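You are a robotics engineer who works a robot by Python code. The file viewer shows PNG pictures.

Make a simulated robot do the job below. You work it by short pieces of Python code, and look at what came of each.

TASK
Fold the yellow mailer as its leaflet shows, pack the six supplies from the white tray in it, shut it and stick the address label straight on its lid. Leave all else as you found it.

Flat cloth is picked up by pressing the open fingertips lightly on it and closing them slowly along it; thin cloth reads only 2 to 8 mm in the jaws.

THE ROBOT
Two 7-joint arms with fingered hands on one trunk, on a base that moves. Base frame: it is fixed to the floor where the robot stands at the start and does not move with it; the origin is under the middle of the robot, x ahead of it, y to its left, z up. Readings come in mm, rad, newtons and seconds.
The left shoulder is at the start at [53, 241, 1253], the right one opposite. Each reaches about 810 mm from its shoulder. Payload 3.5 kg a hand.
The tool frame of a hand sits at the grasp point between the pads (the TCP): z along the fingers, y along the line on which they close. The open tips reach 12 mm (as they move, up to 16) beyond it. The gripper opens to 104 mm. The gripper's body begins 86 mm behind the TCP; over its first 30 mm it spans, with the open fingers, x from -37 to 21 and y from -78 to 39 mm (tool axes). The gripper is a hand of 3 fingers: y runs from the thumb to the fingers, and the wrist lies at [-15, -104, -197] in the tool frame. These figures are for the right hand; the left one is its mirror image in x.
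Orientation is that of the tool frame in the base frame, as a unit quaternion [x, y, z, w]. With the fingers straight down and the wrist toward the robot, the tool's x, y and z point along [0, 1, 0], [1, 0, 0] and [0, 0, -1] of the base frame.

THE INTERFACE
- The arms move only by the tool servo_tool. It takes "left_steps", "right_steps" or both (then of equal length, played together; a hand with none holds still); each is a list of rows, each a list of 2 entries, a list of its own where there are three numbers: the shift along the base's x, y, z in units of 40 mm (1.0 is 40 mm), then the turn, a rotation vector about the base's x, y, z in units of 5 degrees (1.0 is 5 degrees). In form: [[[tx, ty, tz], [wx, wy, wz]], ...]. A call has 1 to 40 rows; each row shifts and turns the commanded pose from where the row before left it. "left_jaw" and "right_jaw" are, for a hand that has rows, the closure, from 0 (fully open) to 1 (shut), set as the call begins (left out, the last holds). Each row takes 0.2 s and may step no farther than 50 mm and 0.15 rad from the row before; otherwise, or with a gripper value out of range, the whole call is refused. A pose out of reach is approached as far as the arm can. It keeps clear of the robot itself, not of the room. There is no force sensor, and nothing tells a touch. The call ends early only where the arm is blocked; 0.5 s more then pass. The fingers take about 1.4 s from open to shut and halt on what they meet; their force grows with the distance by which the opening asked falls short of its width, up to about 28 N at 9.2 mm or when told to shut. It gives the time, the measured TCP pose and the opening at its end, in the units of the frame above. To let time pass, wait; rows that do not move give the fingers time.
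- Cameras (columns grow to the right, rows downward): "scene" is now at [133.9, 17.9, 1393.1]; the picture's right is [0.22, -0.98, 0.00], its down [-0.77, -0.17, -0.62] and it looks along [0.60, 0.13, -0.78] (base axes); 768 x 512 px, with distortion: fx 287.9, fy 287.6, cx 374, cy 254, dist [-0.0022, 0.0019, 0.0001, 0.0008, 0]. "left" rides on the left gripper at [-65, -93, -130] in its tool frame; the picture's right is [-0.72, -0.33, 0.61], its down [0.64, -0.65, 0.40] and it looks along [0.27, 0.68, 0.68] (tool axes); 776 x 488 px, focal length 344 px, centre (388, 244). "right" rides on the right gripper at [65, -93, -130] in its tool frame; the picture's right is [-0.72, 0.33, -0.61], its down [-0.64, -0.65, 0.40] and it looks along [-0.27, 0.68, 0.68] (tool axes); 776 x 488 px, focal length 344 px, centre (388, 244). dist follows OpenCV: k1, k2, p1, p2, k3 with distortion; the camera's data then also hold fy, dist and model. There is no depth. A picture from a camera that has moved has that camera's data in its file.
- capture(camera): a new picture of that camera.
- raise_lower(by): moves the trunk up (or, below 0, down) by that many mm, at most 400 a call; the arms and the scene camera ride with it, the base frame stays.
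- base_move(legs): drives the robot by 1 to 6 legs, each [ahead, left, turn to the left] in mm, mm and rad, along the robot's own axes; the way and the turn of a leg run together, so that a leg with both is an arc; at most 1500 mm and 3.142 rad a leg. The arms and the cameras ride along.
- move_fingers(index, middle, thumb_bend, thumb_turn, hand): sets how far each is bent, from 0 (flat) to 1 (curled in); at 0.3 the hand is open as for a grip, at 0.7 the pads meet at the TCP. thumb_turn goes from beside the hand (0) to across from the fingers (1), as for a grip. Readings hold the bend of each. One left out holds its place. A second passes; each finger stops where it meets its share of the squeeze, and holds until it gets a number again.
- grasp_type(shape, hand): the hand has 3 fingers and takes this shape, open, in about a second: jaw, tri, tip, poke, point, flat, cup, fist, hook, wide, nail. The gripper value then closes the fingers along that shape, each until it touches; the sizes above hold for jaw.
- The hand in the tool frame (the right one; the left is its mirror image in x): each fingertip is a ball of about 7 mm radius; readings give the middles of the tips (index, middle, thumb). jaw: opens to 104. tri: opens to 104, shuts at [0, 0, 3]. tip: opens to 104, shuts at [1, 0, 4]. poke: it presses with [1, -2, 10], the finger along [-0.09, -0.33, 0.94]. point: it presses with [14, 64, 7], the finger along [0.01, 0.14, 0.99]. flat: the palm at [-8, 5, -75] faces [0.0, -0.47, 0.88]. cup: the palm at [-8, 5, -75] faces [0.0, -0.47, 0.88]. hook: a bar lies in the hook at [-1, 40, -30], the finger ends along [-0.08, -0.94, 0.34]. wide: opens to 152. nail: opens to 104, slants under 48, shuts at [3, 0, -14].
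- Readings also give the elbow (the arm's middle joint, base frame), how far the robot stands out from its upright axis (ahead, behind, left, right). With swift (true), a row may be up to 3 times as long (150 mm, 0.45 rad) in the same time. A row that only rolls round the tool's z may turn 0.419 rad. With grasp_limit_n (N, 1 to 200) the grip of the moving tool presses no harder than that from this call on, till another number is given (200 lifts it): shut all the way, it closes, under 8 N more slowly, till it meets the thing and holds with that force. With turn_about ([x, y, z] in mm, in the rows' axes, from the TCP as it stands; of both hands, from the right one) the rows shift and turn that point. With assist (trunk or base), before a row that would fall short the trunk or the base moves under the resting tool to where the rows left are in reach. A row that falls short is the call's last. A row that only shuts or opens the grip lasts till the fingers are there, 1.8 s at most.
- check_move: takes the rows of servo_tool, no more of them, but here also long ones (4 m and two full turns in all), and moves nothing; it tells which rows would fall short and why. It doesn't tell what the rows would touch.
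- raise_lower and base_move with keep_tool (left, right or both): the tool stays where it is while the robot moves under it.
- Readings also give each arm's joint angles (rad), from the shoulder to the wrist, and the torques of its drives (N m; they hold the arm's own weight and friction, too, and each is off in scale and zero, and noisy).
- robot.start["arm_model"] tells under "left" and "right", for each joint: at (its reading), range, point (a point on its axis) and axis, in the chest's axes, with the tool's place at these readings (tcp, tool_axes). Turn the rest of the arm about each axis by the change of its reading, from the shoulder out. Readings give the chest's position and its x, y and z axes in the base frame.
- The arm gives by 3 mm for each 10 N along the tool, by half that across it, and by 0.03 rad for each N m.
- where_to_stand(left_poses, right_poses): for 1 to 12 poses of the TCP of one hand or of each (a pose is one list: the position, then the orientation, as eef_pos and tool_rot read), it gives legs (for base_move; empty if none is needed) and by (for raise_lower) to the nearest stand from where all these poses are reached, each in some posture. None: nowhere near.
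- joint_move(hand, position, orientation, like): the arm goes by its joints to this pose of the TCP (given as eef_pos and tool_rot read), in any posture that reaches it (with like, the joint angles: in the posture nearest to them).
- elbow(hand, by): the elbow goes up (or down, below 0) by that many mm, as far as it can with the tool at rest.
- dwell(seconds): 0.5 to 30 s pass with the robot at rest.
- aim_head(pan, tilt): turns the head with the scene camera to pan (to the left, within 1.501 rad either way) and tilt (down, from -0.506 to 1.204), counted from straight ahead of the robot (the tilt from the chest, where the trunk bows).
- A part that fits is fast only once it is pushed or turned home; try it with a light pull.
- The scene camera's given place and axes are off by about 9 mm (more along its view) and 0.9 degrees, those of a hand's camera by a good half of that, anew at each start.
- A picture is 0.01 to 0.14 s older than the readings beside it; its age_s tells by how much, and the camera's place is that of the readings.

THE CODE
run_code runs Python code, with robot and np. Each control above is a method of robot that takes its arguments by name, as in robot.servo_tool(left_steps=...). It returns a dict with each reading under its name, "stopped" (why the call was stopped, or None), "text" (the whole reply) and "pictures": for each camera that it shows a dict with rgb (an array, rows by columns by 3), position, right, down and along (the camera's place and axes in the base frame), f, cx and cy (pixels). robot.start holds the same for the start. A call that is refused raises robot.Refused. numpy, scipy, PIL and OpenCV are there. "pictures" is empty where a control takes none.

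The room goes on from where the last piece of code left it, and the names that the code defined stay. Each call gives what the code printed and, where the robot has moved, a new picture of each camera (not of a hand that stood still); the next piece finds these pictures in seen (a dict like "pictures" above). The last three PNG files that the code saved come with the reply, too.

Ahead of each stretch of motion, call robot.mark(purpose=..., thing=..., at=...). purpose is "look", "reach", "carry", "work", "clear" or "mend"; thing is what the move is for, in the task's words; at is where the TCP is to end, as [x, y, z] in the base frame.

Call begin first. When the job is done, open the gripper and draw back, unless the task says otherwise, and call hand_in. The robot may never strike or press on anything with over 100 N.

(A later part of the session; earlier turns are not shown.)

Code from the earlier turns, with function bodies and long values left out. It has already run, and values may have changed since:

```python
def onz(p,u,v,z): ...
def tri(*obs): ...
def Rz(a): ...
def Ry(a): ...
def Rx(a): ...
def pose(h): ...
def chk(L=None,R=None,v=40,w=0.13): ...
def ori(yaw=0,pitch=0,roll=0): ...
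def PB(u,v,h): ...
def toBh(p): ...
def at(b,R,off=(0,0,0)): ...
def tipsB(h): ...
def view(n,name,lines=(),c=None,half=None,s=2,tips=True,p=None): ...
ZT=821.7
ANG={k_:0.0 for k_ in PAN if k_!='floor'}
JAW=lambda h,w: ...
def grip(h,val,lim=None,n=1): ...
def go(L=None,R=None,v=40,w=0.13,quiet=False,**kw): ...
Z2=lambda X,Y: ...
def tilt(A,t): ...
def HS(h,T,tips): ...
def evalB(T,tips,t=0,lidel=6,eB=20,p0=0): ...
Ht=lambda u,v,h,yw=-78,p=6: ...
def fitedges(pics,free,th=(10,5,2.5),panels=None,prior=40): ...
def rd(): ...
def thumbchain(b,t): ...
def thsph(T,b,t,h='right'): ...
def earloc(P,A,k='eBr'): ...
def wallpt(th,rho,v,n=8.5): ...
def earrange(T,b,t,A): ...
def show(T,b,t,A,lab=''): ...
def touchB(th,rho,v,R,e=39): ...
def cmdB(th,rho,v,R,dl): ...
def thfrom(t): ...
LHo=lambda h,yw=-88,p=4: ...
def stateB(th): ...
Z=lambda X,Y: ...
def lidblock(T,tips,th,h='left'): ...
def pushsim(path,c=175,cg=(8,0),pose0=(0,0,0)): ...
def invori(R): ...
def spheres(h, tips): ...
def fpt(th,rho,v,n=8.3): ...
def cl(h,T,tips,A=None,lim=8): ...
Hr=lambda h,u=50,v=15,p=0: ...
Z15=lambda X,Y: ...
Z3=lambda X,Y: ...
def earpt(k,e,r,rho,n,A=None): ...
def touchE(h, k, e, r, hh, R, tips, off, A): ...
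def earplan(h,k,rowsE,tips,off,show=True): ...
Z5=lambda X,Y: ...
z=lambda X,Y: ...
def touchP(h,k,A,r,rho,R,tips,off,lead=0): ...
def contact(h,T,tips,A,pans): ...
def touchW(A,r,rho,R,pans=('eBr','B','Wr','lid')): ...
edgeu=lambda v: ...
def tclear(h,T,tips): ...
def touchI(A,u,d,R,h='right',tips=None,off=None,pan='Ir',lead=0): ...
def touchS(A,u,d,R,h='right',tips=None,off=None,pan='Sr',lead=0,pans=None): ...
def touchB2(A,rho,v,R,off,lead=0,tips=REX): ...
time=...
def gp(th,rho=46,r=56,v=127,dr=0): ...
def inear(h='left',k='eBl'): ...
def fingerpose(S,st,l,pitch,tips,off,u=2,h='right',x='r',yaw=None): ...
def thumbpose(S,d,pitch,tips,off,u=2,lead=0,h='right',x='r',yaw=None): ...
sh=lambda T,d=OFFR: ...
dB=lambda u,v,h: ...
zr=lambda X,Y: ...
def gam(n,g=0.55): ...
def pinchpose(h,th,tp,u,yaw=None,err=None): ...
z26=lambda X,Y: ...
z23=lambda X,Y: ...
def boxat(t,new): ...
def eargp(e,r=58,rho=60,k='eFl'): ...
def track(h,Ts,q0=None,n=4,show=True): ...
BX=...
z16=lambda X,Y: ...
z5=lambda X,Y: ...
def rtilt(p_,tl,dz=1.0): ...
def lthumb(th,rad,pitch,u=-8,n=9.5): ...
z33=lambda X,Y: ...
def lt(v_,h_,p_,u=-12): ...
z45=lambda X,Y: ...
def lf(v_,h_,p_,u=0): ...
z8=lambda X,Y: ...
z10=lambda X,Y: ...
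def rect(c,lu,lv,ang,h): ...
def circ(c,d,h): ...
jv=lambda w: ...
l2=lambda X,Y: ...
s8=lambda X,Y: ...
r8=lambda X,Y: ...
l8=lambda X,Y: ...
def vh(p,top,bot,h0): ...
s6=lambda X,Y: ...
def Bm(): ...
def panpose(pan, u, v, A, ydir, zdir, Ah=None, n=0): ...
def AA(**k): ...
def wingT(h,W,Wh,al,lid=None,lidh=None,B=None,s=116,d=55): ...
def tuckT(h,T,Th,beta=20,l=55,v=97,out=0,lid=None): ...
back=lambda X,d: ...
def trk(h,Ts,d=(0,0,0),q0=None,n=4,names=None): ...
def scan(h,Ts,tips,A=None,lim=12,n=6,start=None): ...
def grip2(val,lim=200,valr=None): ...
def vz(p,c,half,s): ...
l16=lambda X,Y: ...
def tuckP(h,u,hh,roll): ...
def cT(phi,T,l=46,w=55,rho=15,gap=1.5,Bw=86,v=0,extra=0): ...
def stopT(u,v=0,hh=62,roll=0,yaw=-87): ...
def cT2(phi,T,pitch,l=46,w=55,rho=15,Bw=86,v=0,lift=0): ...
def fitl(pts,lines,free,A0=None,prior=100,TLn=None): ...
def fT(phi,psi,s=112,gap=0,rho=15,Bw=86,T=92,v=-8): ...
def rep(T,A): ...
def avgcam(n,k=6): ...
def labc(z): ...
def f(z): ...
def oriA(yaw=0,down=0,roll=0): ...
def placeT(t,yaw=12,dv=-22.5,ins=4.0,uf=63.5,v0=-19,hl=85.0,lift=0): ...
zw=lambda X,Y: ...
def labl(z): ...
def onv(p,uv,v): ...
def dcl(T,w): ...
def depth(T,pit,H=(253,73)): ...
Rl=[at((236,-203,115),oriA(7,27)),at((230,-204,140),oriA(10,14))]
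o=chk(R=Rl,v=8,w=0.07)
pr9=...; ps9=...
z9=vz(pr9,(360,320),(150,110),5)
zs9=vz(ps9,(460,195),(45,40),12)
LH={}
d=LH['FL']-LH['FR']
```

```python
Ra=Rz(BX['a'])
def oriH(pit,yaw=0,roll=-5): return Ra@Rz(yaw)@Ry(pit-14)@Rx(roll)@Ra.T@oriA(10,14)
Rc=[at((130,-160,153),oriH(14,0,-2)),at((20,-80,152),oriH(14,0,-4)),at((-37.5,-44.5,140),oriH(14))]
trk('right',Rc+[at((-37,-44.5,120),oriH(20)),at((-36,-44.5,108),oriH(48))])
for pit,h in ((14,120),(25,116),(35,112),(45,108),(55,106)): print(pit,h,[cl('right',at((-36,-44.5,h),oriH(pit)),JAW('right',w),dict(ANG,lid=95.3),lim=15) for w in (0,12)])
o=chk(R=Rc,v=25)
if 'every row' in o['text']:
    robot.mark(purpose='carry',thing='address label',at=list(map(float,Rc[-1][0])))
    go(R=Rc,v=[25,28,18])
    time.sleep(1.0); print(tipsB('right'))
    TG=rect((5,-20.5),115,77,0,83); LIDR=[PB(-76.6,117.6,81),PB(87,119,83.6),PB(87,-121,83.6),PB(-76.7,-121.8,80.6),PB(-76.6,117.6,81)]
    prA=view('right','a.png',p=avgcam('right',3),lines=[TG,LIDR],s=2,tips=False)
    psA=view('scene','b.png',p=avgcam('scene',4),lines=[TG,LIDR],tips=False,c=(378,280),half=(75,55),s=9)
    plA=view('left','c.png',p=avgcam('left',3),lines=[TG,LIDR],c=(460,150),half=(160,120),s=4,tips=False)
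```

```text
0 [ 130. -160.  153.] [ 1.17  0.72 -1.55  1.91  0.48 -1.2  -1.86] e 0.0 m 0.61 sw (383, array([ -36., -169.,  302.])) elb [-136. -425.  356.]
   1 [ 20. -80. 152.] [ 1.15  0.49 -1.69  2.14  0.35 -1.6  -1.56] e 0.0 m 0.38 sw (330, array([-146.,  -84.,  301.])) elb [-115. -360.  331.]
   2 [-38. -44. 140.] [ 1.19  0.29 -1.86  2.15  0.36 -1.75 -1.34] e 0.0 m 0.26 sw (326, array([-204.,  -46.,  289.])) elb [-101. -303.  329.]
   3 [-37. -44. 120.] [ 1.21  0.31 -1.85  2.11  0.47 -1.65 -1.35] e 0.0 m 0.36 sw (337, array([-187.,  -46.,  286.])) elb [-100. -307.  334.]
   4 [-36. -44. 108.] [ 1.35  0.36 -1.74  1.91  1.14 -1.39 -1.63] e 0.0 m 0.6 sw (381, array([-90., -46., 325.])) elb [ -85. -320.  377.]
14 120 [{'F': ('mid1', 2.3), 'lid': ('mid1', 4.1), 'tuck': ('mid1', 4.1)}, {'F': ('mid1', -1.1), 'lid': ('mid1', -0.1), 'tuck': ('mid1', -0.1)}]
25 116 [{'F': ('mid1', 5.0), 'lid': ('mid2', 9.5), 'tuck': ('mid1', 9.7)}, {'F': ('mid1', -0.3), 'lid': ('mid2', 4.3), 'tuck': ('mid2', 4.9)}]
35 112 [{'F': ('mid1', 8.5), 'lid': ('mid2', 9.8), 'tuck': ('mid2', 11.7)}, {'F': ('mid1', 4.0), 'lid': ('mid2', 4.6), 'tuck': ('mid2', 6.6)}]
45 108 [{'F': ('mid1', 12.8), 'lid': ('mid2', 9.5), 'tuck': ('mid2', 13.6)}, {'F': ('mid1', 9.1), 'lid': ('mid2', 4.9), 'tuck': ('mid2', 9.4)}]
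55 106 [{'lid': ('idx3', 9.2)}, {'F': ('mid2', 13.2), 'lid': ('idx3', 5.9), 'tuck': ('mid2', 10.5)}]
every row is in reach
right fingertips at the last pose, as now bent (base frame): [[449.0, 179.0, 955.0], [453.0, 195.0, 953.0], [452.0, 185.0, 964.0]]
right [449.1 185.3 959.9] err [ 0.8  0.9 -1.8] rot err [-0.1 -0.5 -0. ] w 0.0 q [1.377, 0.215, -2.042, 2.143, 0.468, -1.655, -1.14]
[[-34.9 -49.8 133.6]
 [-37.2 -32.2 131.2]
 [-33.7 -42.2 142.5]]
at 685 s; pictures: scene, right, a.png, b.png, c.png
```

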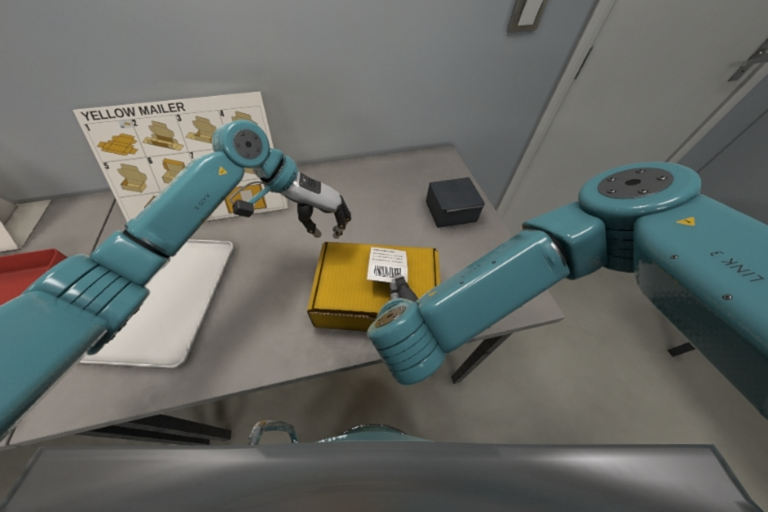

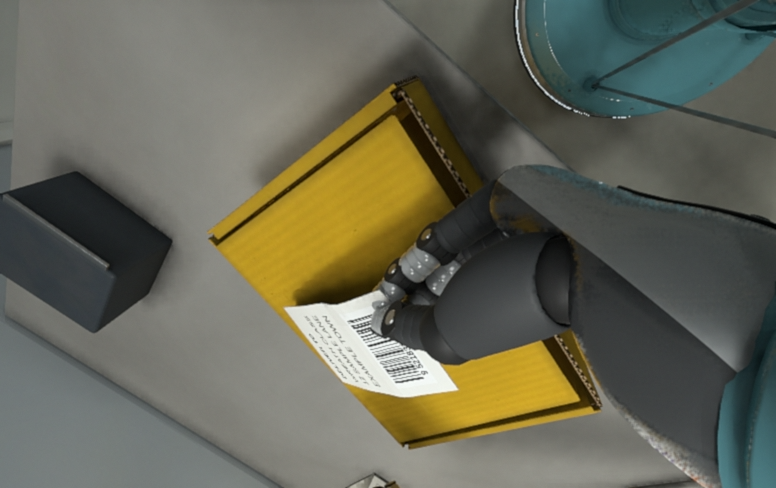

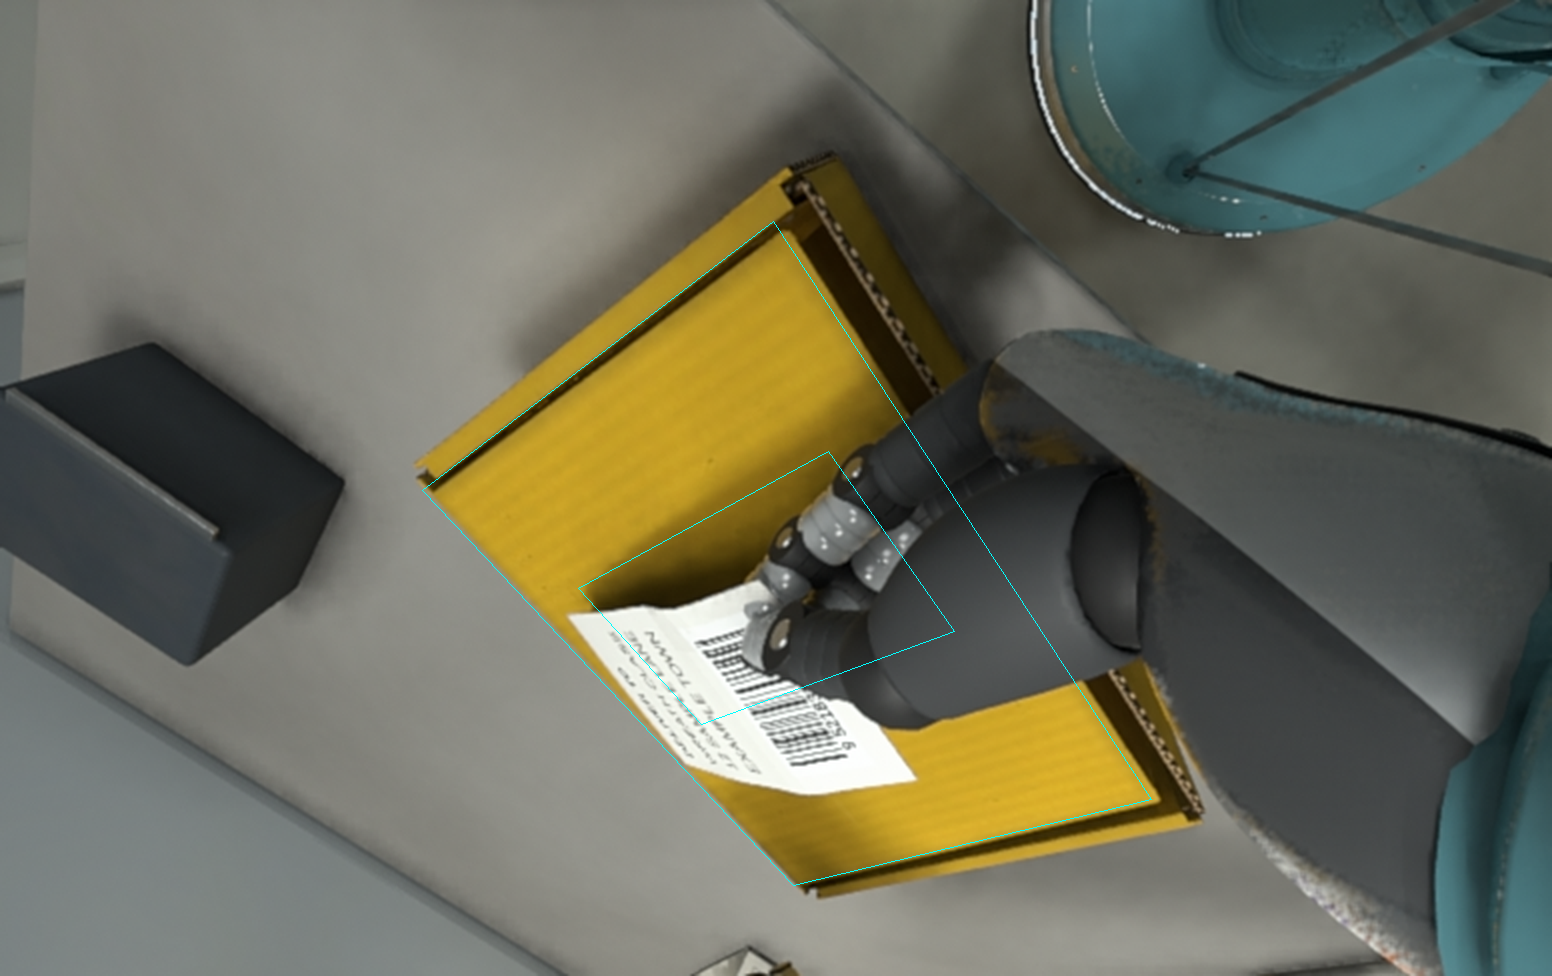

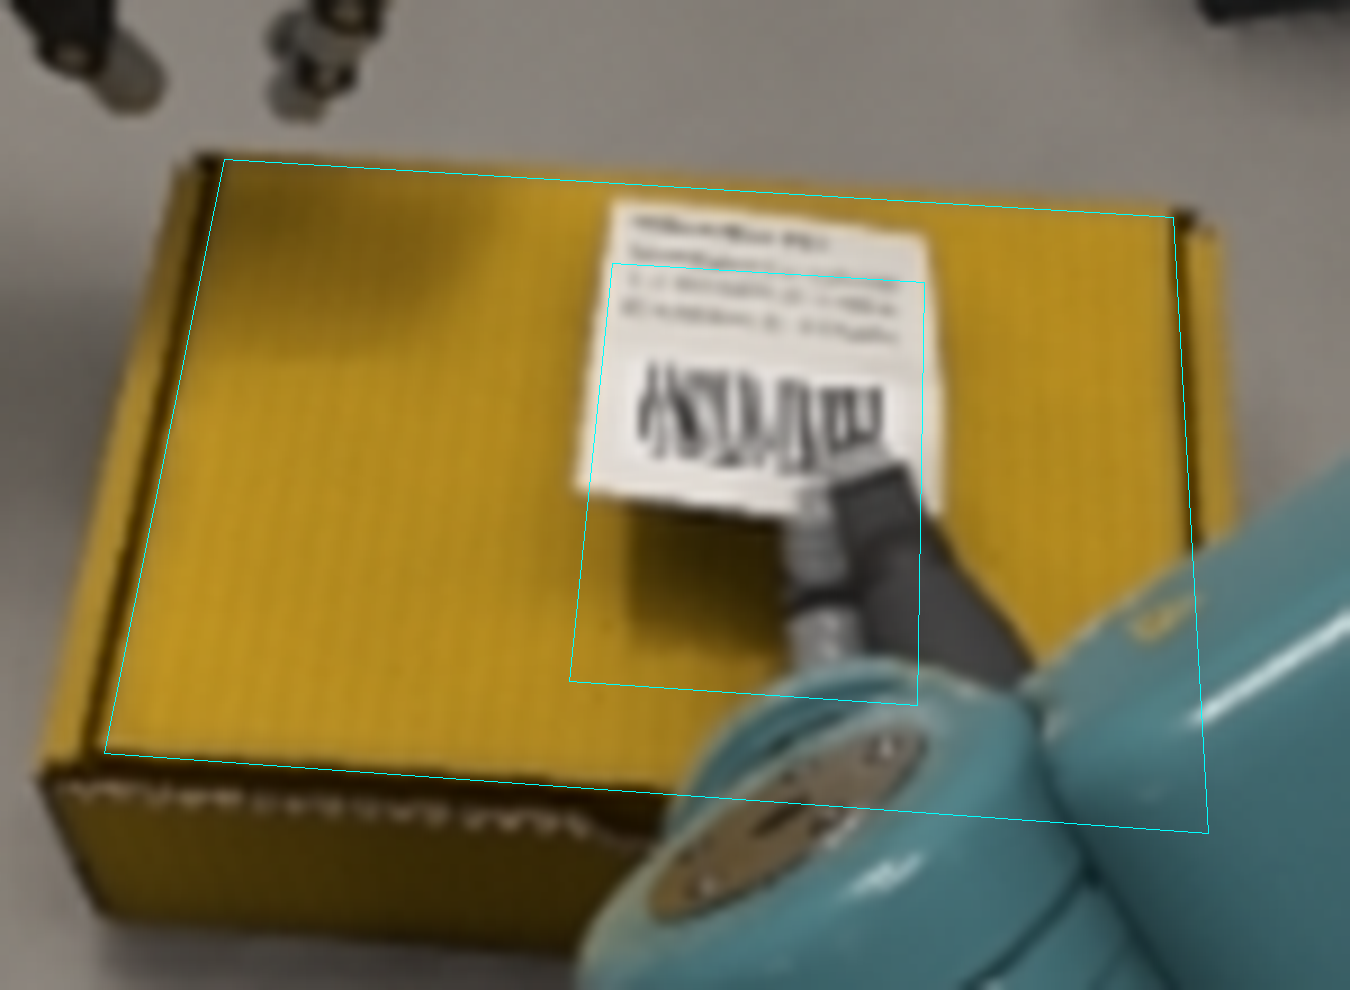

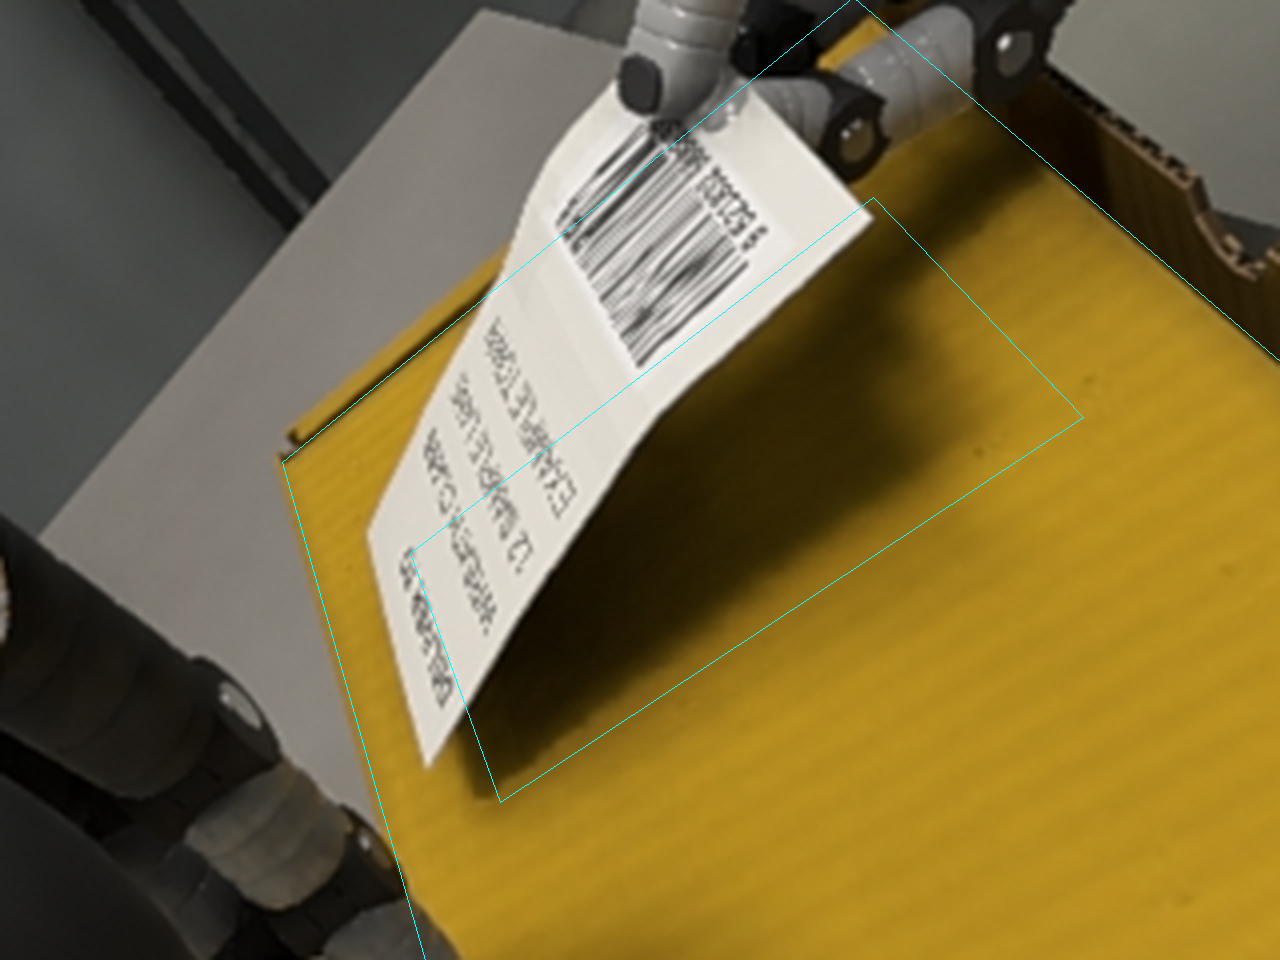

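```python
zsA=vz(psA,(378,280),(75,55),9); zlA=vz(plA,(460,150),(160,120),4)
OB={'NL':[(prA,*zw(917,780)),(psA,*zsA(573,488)),(plA,*zlA(875,217))],
'FL':[(prA,*zw(688,763)),(psA,*zsA(614,196)),(plA,*zlA(427,772))],
'FR':[(prA,*zw(567,614)),(psA,*zsA(926,233)),(plA,*zlA(366,535))],
'kL':[(prA,*zw(808,795)),(plA,*zlA(655,417))],
'lidFR':[(prA,*zw(434,489)),(psA,*zsA(1172,218)),(plA,*zlA(292,458))],
'lidFL':[(prA,*zw(797,883)),(psA,*zsA(226,158))],'lidNL':[(prA,*zw(1160,800)),(psA,*zsA(106,755))]}
for k,o in OB.items():
    X,e=tri(*o); LH[k]=toBh(X); print(k,toBh(X).round(1),e, toBh(tri(*o[1:])[0]).round(1) if len(o)>2 else '')
print('NR',toBh(tri((prA,*zw(757,582)),(psA,*zsA(943,530)))[0]).round(1))
d=LH['FL']-LH['FR']; print('far edge',np.linalg.norm(d),np.degrees(np.arctan2(-d[0],d[1])))
d=LH['FL']-LH['NL']; print('left edge',np.degrees(np.arctan2(d[1],d[0])))
d=LH['lidFL']-LH['lidFR']; print('lid far',np.degrees(np.arctan2(-d[0],d[1])))
d=LH['lidFL']-LH['lidNL']; print('lid left',np.degrees(np.arctan2(d[1],d[0])))
```

```text
NL [-39.   17.7 140.3] [2.2, 1.8, 0.5] [-38.1  17.8 141. ]
FL [ 66.2  18.9 101.8] [3.0, 2.4, 0.6] [ 67.5  18.1 102.3]
FR [ 65.7 -57.1  95.7] [2.7, 2.3, 0.4] [ 66.7 -57.9  96.2]
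kL [ -2.1  17.5 134.7] [1.2, 1.2] 
lidFR [  84.6 -119.8   83.6] [1.7, 1.9, 0.4] [  85.  -120.1   84.2]
lidFL [ 86.2 119.1  83.3] [1.2, 1.2] 
lidNL [-78.9 116.6  83.3] [0.8, 0.8] 
NR [-43.2 -58.5 143.5]
far edge 76.29855830879113 -0.4261921500923918
left edge 0.6557200716096016
lid far -0.38944542883983
lid left 0.865715465642798
at 685 s; pictures: none, as the robot has not moved
```

```python
Rd=[at((-41.5,-45.5,127),oriH(14)),at((-44.5,-45.5,119),oriH(27)),at((-43.7,-45.5,113.4),oriH(39)),at((-40.6,-45.5,108.5),oriH(49))]
Ld=[at((55,100,144),ori(-81,0,0)),at((49,88,137),ori(-82,0,0)),at((44,78,130),ori(-83,0,0)),at((40,70,125),ori(-84,0,0))]
def hdist(TL,wl,TR,wr):
    _,C1,r1=spheres('left',JAW('left',wl)); _,C2,r2=spheres('right',JAW('right',wr))
    P1=np.vstack([TL[0]+C1@TL[1].T,TL[0]+TL[1]@[-65,-93,-130]]); P2=np.vstack([TR[0]+C2@TR[1].T,TR[0]+TR[1]@[65,-93,-130]]); r1=np.r_[r1,25]; r2=np.r_[r2,25]
    D=np.linalg.norm(P1[:,None]-P2[None],axis=2)-r1[:,None]-r2[None]; return round(float(D.min()),1)
print(hdist(Ld[-1],36,Rd[-1],0),hdist(at((40,-20,95),ori(-88,0,0)),36,Rd[-1],0),hdist(at((25,-20,95),ori(-88,0,0)),36,Rd[-1],12))
o=chk(L=Ld,R=Rd,v=6,w=0.07)
if 'every row' in o['text']:
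    robot.mark(purpose='carry',thing='address label',at=list(map(float,Rd[-1][0])))
    go(L=Ld,R=Rd,v=5,w=0.07,left_jaw=jv(36))
    time.sleep(0.8); print(tipsB('right'),tipsB('left'))
    TG=rect((4,-20),115,77,0,83)
    prB=view('right','a.png',p=avgcam('right',3),lines=[TG,LIDR],s=2,tips=False)
    psB=view('scene','b.png',p=avgcam('scene',4),lines=[TG,LIDR],tips=False,c=(378,280),half=(75,55),s=9)
    plB=view('left','c.png',p=avgcam('left',3),lines=[TG,LIDR],s=2,tips=False)
```

```text
87.6 51.3 32.1
every row is in reach
left fingertips at the last pose, as now bent (base frame): [[554.0, 246.0, 943.0], [571.0, 241.0, 943.0], [570.0, 280.0, 944.0]]
right fingertips at the last pose, as now bent (base frame): [[443.0, 181.0, 923.0], [446.0, 198.0, 923.0], [451.0, 185.0, 931.0]]
left [564.9 260.8 946.7] err [1.3 0.1 0. ] rot err [0.  0.  0.1] w 36.8 q [0.871, 0.344, -0.798, 1.419, -1.888, 1.372, 2.288]
right [445.5 185.8 929. ] err [ 0.4  1.1 -1.2] rot err [ 0.1 -0.3 -0.2] w 0.0 q [1.405, 0.353, -1.799, 1.922, 1.178, -1.33, -1.602]
[[-41.5 -50.7 102.3]
 [-44.7 -33.1 101.6]
 [-35.3 -43.1 108.8]] [[ 37.8  45.2 121.9]
 [ 55.2  47.2 121.2]
 [ 38.8  96.4 121.5]]
at 688 s; pictures: scene, right, left, a.png, b.png, c.png
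```

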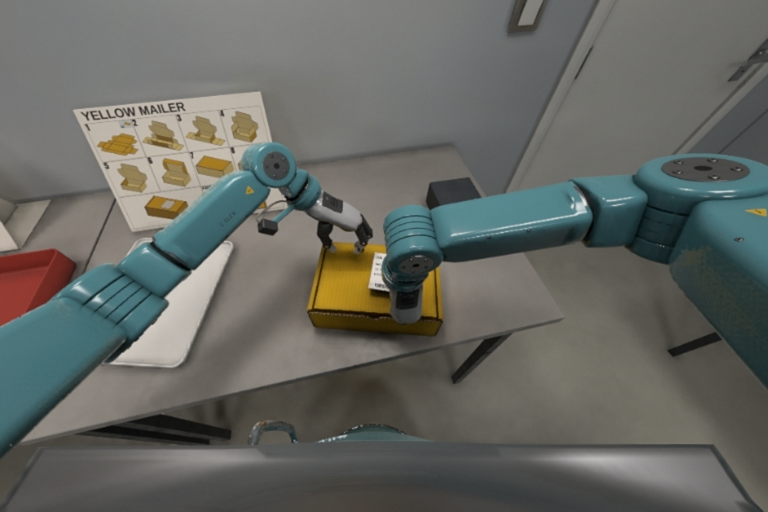

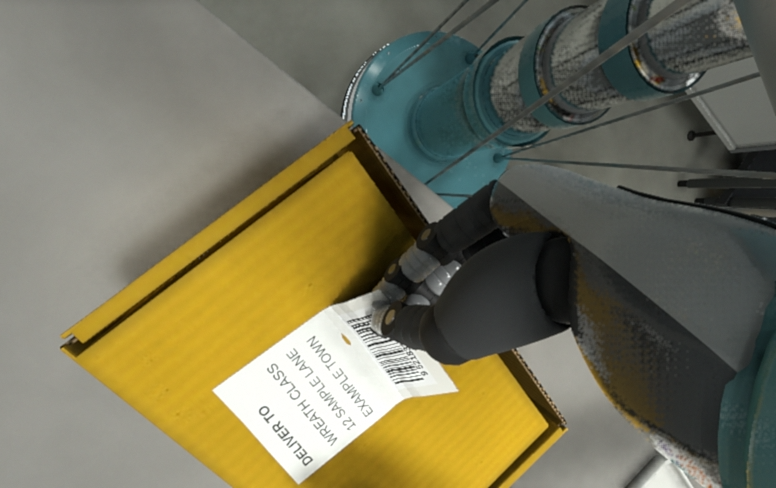

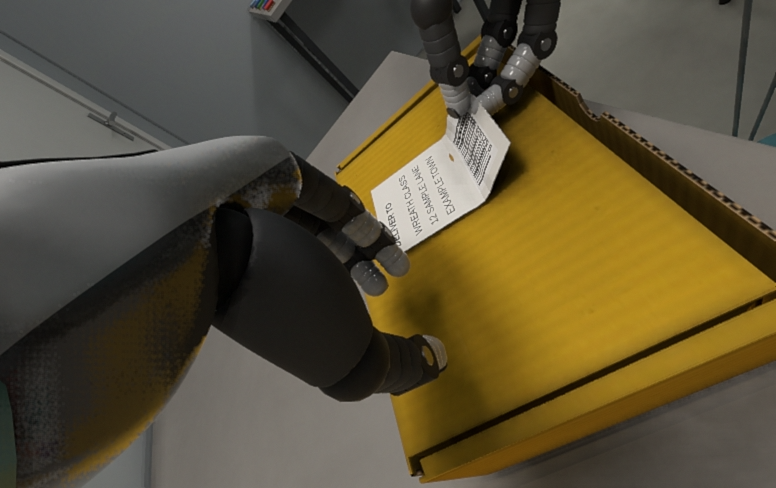

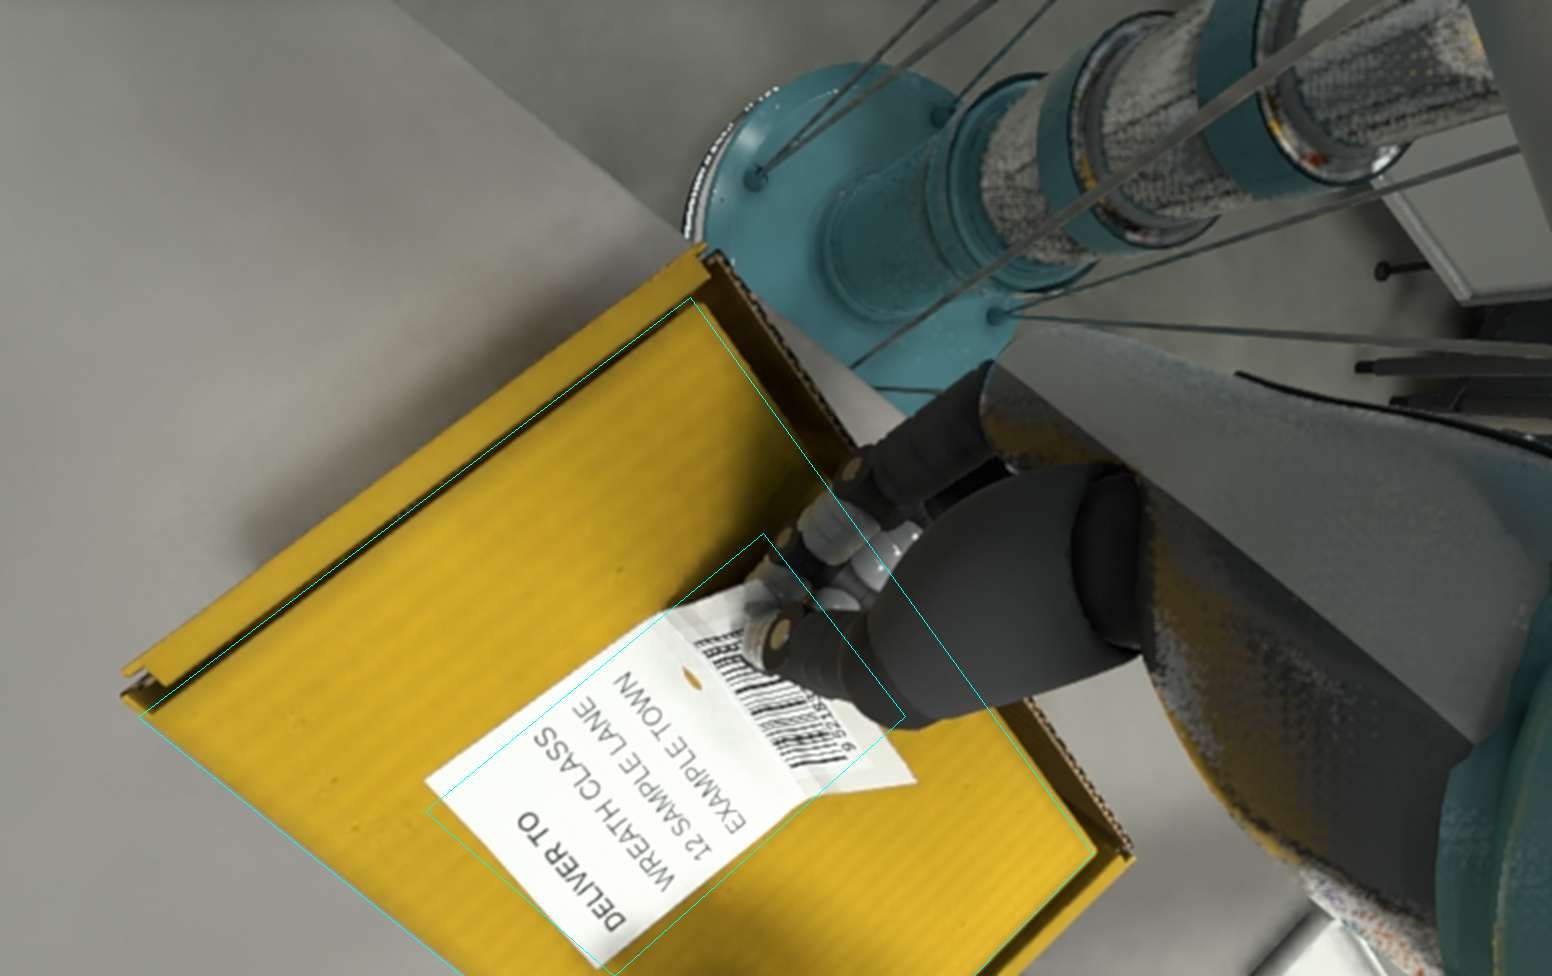

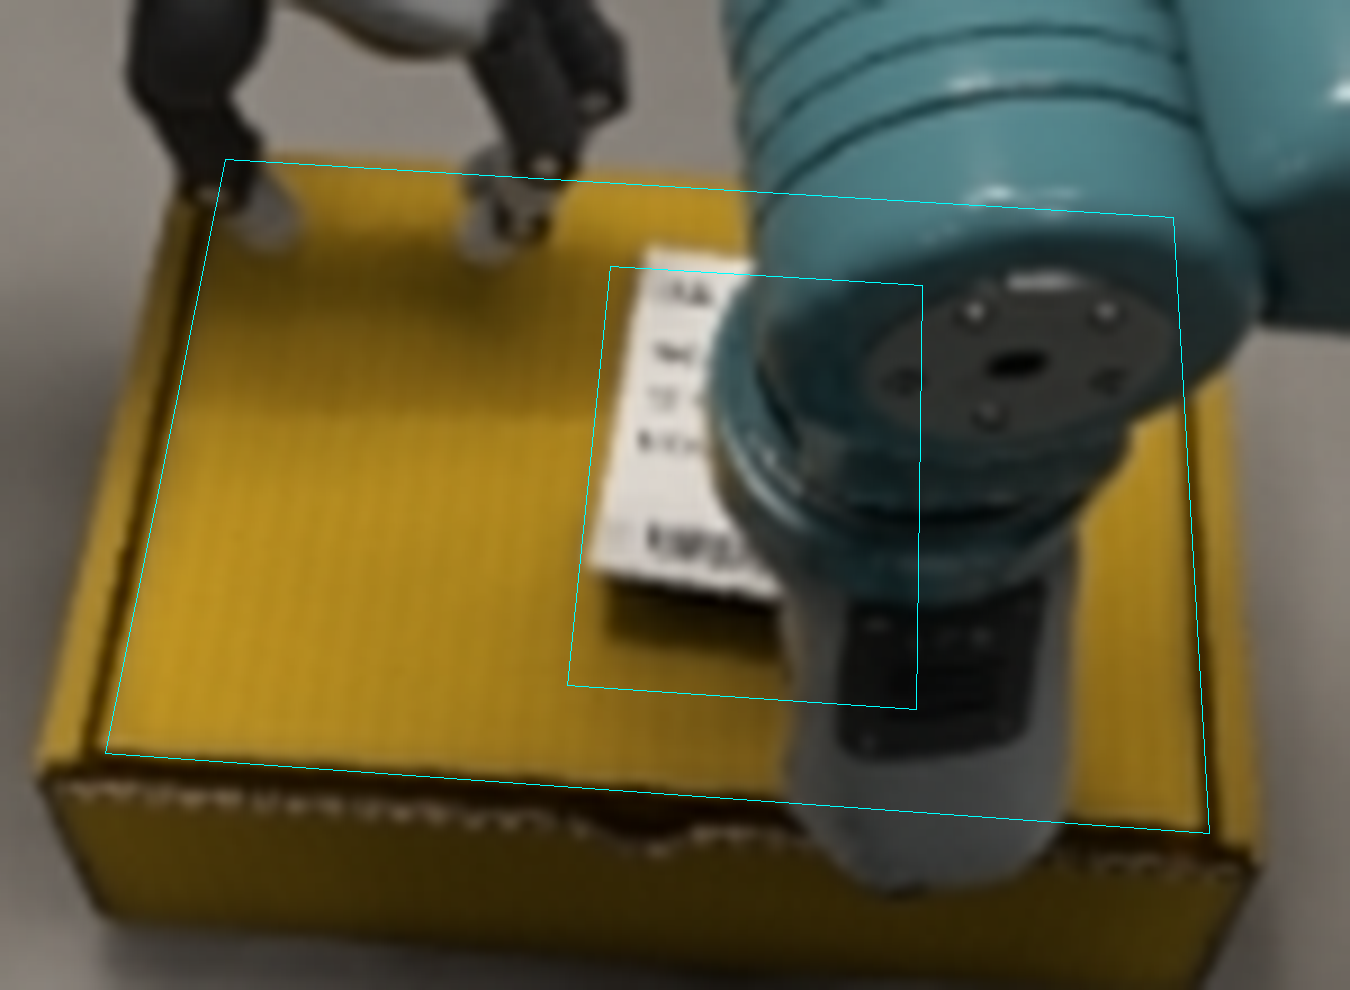

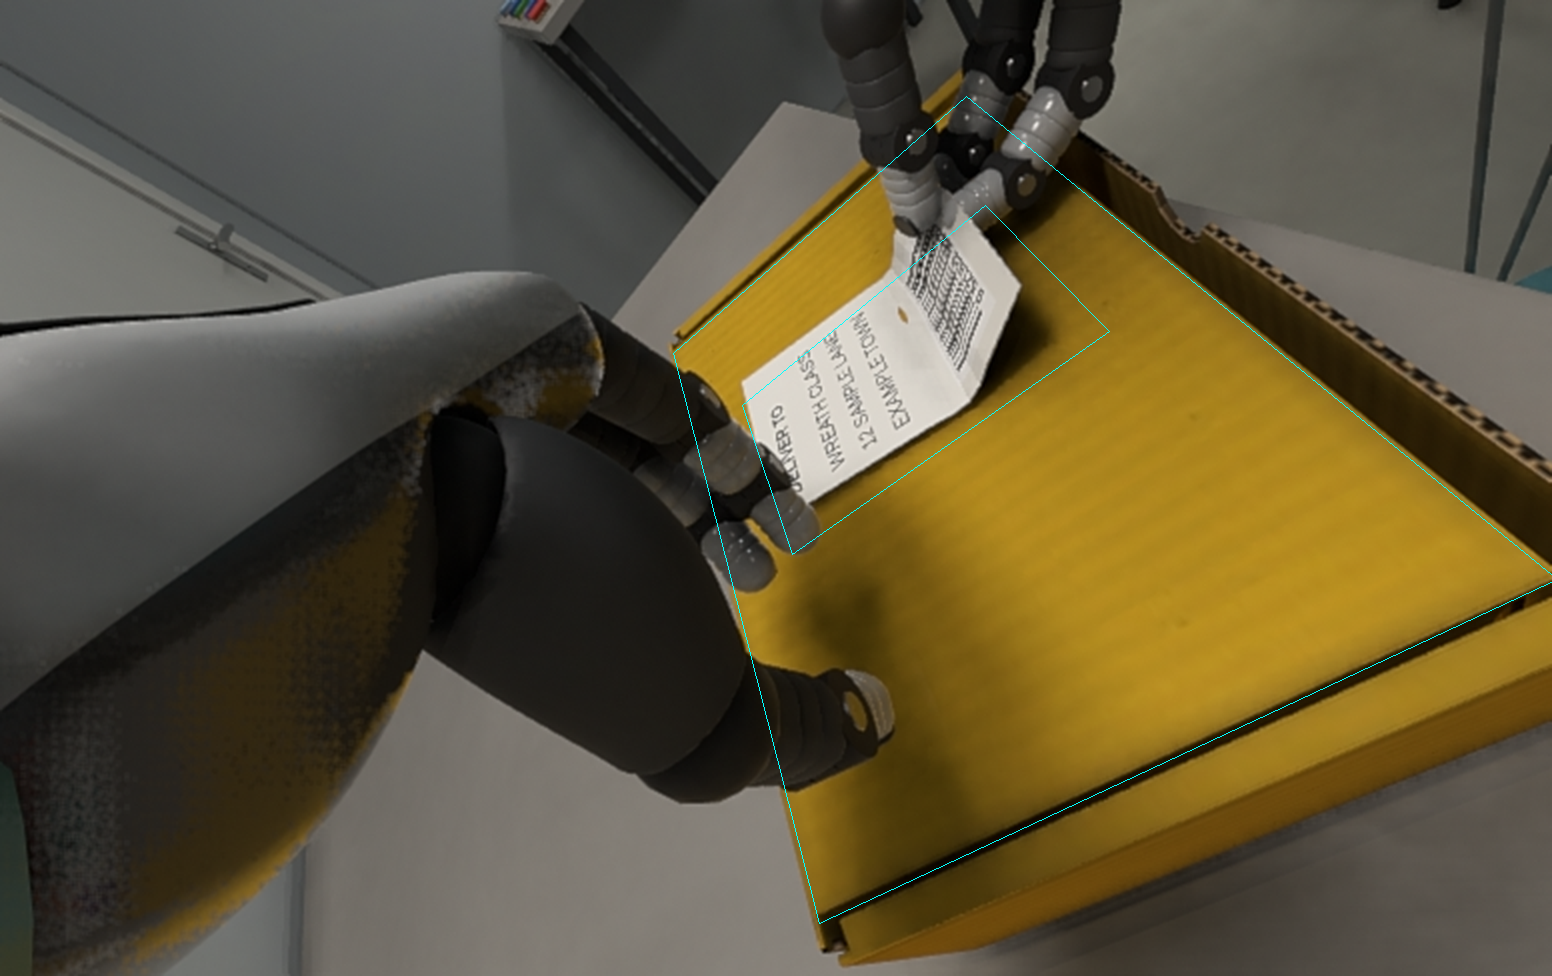

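```python
def hl(u): return 82.4+u*0.017
def onlid(p,uv):
    b=toBh(onz(p,*uv,ZT+82.5)); return toBh(onz(p,*uv,ZT+hl(b[0])))
def ang(a,b): d=b-a; return round(float((np.degrees(np.arctan2(d[1],d[0]))+45)%90-45),1)
P={k:onlid(prB,zw(*v)) for k,v in dict(FR=(424,780),FL=(598,969),kR=(645,622),kL=(785,818),lNR=(700,302),lFR=(148,718),lNL=(1098,853),b1=(125,700),b2=(460,974)).items()}
print({k:v.round(1).tolist() for k,v in P.items()})
print('label far',ang(P['FR'],P['FL']),'right',ang(P['kR'],P['FR']),'left',ang(P['kL'],P['FL']),'| lid right',ang(P['lNR'],P['lFR']),'front',ang(P['lNR'],P['lNL']),'back',ang(P['b1'],P['b2']))
Q={k:onlid(plB,zw(*v)) for k,v in dict(FR=(741,383),kR=(888,268),L1=(812,501),kL=(965,408),l1=(830,915),l2=(1540,583),r1=(683,343),r2=(880,175)).items()}
print({k:v.round(1).tolist() for k,v in Q.items()})
print('right',ang(Q['kR'],Q['FR']),'left',ang(Q['kL'],Q['L1']),'| lid left',ang(Q['l2'],Q['l1']),'right',ang(Q['r2'],Q['r1']))
print(toBh(tri((prB,*zw(424,780)),(plB,*zw(741,383)))[0]),toBh(tri((prB,*zw(917,783)),(plB,*zw(1022,287)))[0]),toBh(tri((prB,*zw(808,797)),(plB,*zw(975,398)))[0]),toBh(tri((prB,*zw(692,678)),(plB,*zw(903,316)))[0]))
```

```text
{'FR': [55.9, -65.6, 83.4], 'FL': [62.6, 12.5, 83.5], 'kR': [-12.6, -60.4, 82.2], 'kL': [-5.0, 17.4, 82.3], 'lNR': [-78.1, -119.5, 81.1], 'lFR': [85.7, -119.6, 83.9], 'lNL': [-78.3, 118.6, 81.1], 'b1': [85.7, -125.9, 83.9], 'b2': [86.8, -16.0, 83.9]}
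label far -5.0 right -4.4 left -4.1 | lid right -0.0 front 0.1 back -0.5
{'FR': [58.4, -69.9, 83.4], 'kR': [-15.1, -67.6, 82.1], 'L1': [47.9, 4.9, 83.2], 'kL': [-10.3, 10.0, 82.2], 'l1': [83.3, 118.4, 83.8], 'l2': [-74.4, 117.0, 81.1], 'r1': [80.2, -121.8, 83.8], 'r2': [-33.5, -119.4, 81.8]}
right -1.8 left -5.0 | lid left 0.5 right -1.2
[ 55.96 -66.12  85.7 ] [-41.79  13.87 113.  ] [-14.87  13.39  87.4 ] [-11.21 -39.07  83.7 ]
at 688 s; pictures: none, as the robot has not moved
```

```python
Rn=Ra@Rz(4.3)@Rx(-2.8)@Ra.T@oriH(49)
Tn=at((-39.3,-45,109.5),Rn)
o=chk(R=[Tn],v=3,w=0.025)
if 'every row' in o['text']:
    robot.mark(purpose='work',thing='address label',at=list(map(float,Tn[0])))
    go(R=[Tn],v=3,w=0.025)
    time.sleep(0.8); print(tipsB('right'))
    prB=view('right','a.png',p=avgcam('right',3),lines=[TG,LIDR],s=2,tips=False)
    plB=view('left','c.png',p=avgcam('left',3),lines=[TG,LIDR],s=2,tips=False)
```

```text
every row is in reach
right fingertips at the last pose, as now bent (base frame): [[445.0, 180.0, 924.0], [446.0, 197.0, 923.0], [452.0, 186.0, 931.0]]
right [447.  185.8 928.9] err [ 0.5  1.2 -2.3] rot err [-0.1 -0.6 -0.4] w 0.0 q [1.421, 0.318, -1.817, 1.901, 1.196, -1.361, -1.66]
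[[-39.6 -50.4 102.5]
 [-44.1 -33.1 101. ]
 [-34.1 -42.1 108.7]]
at 689 s; pictures: scene, right, a.png, c.png
```

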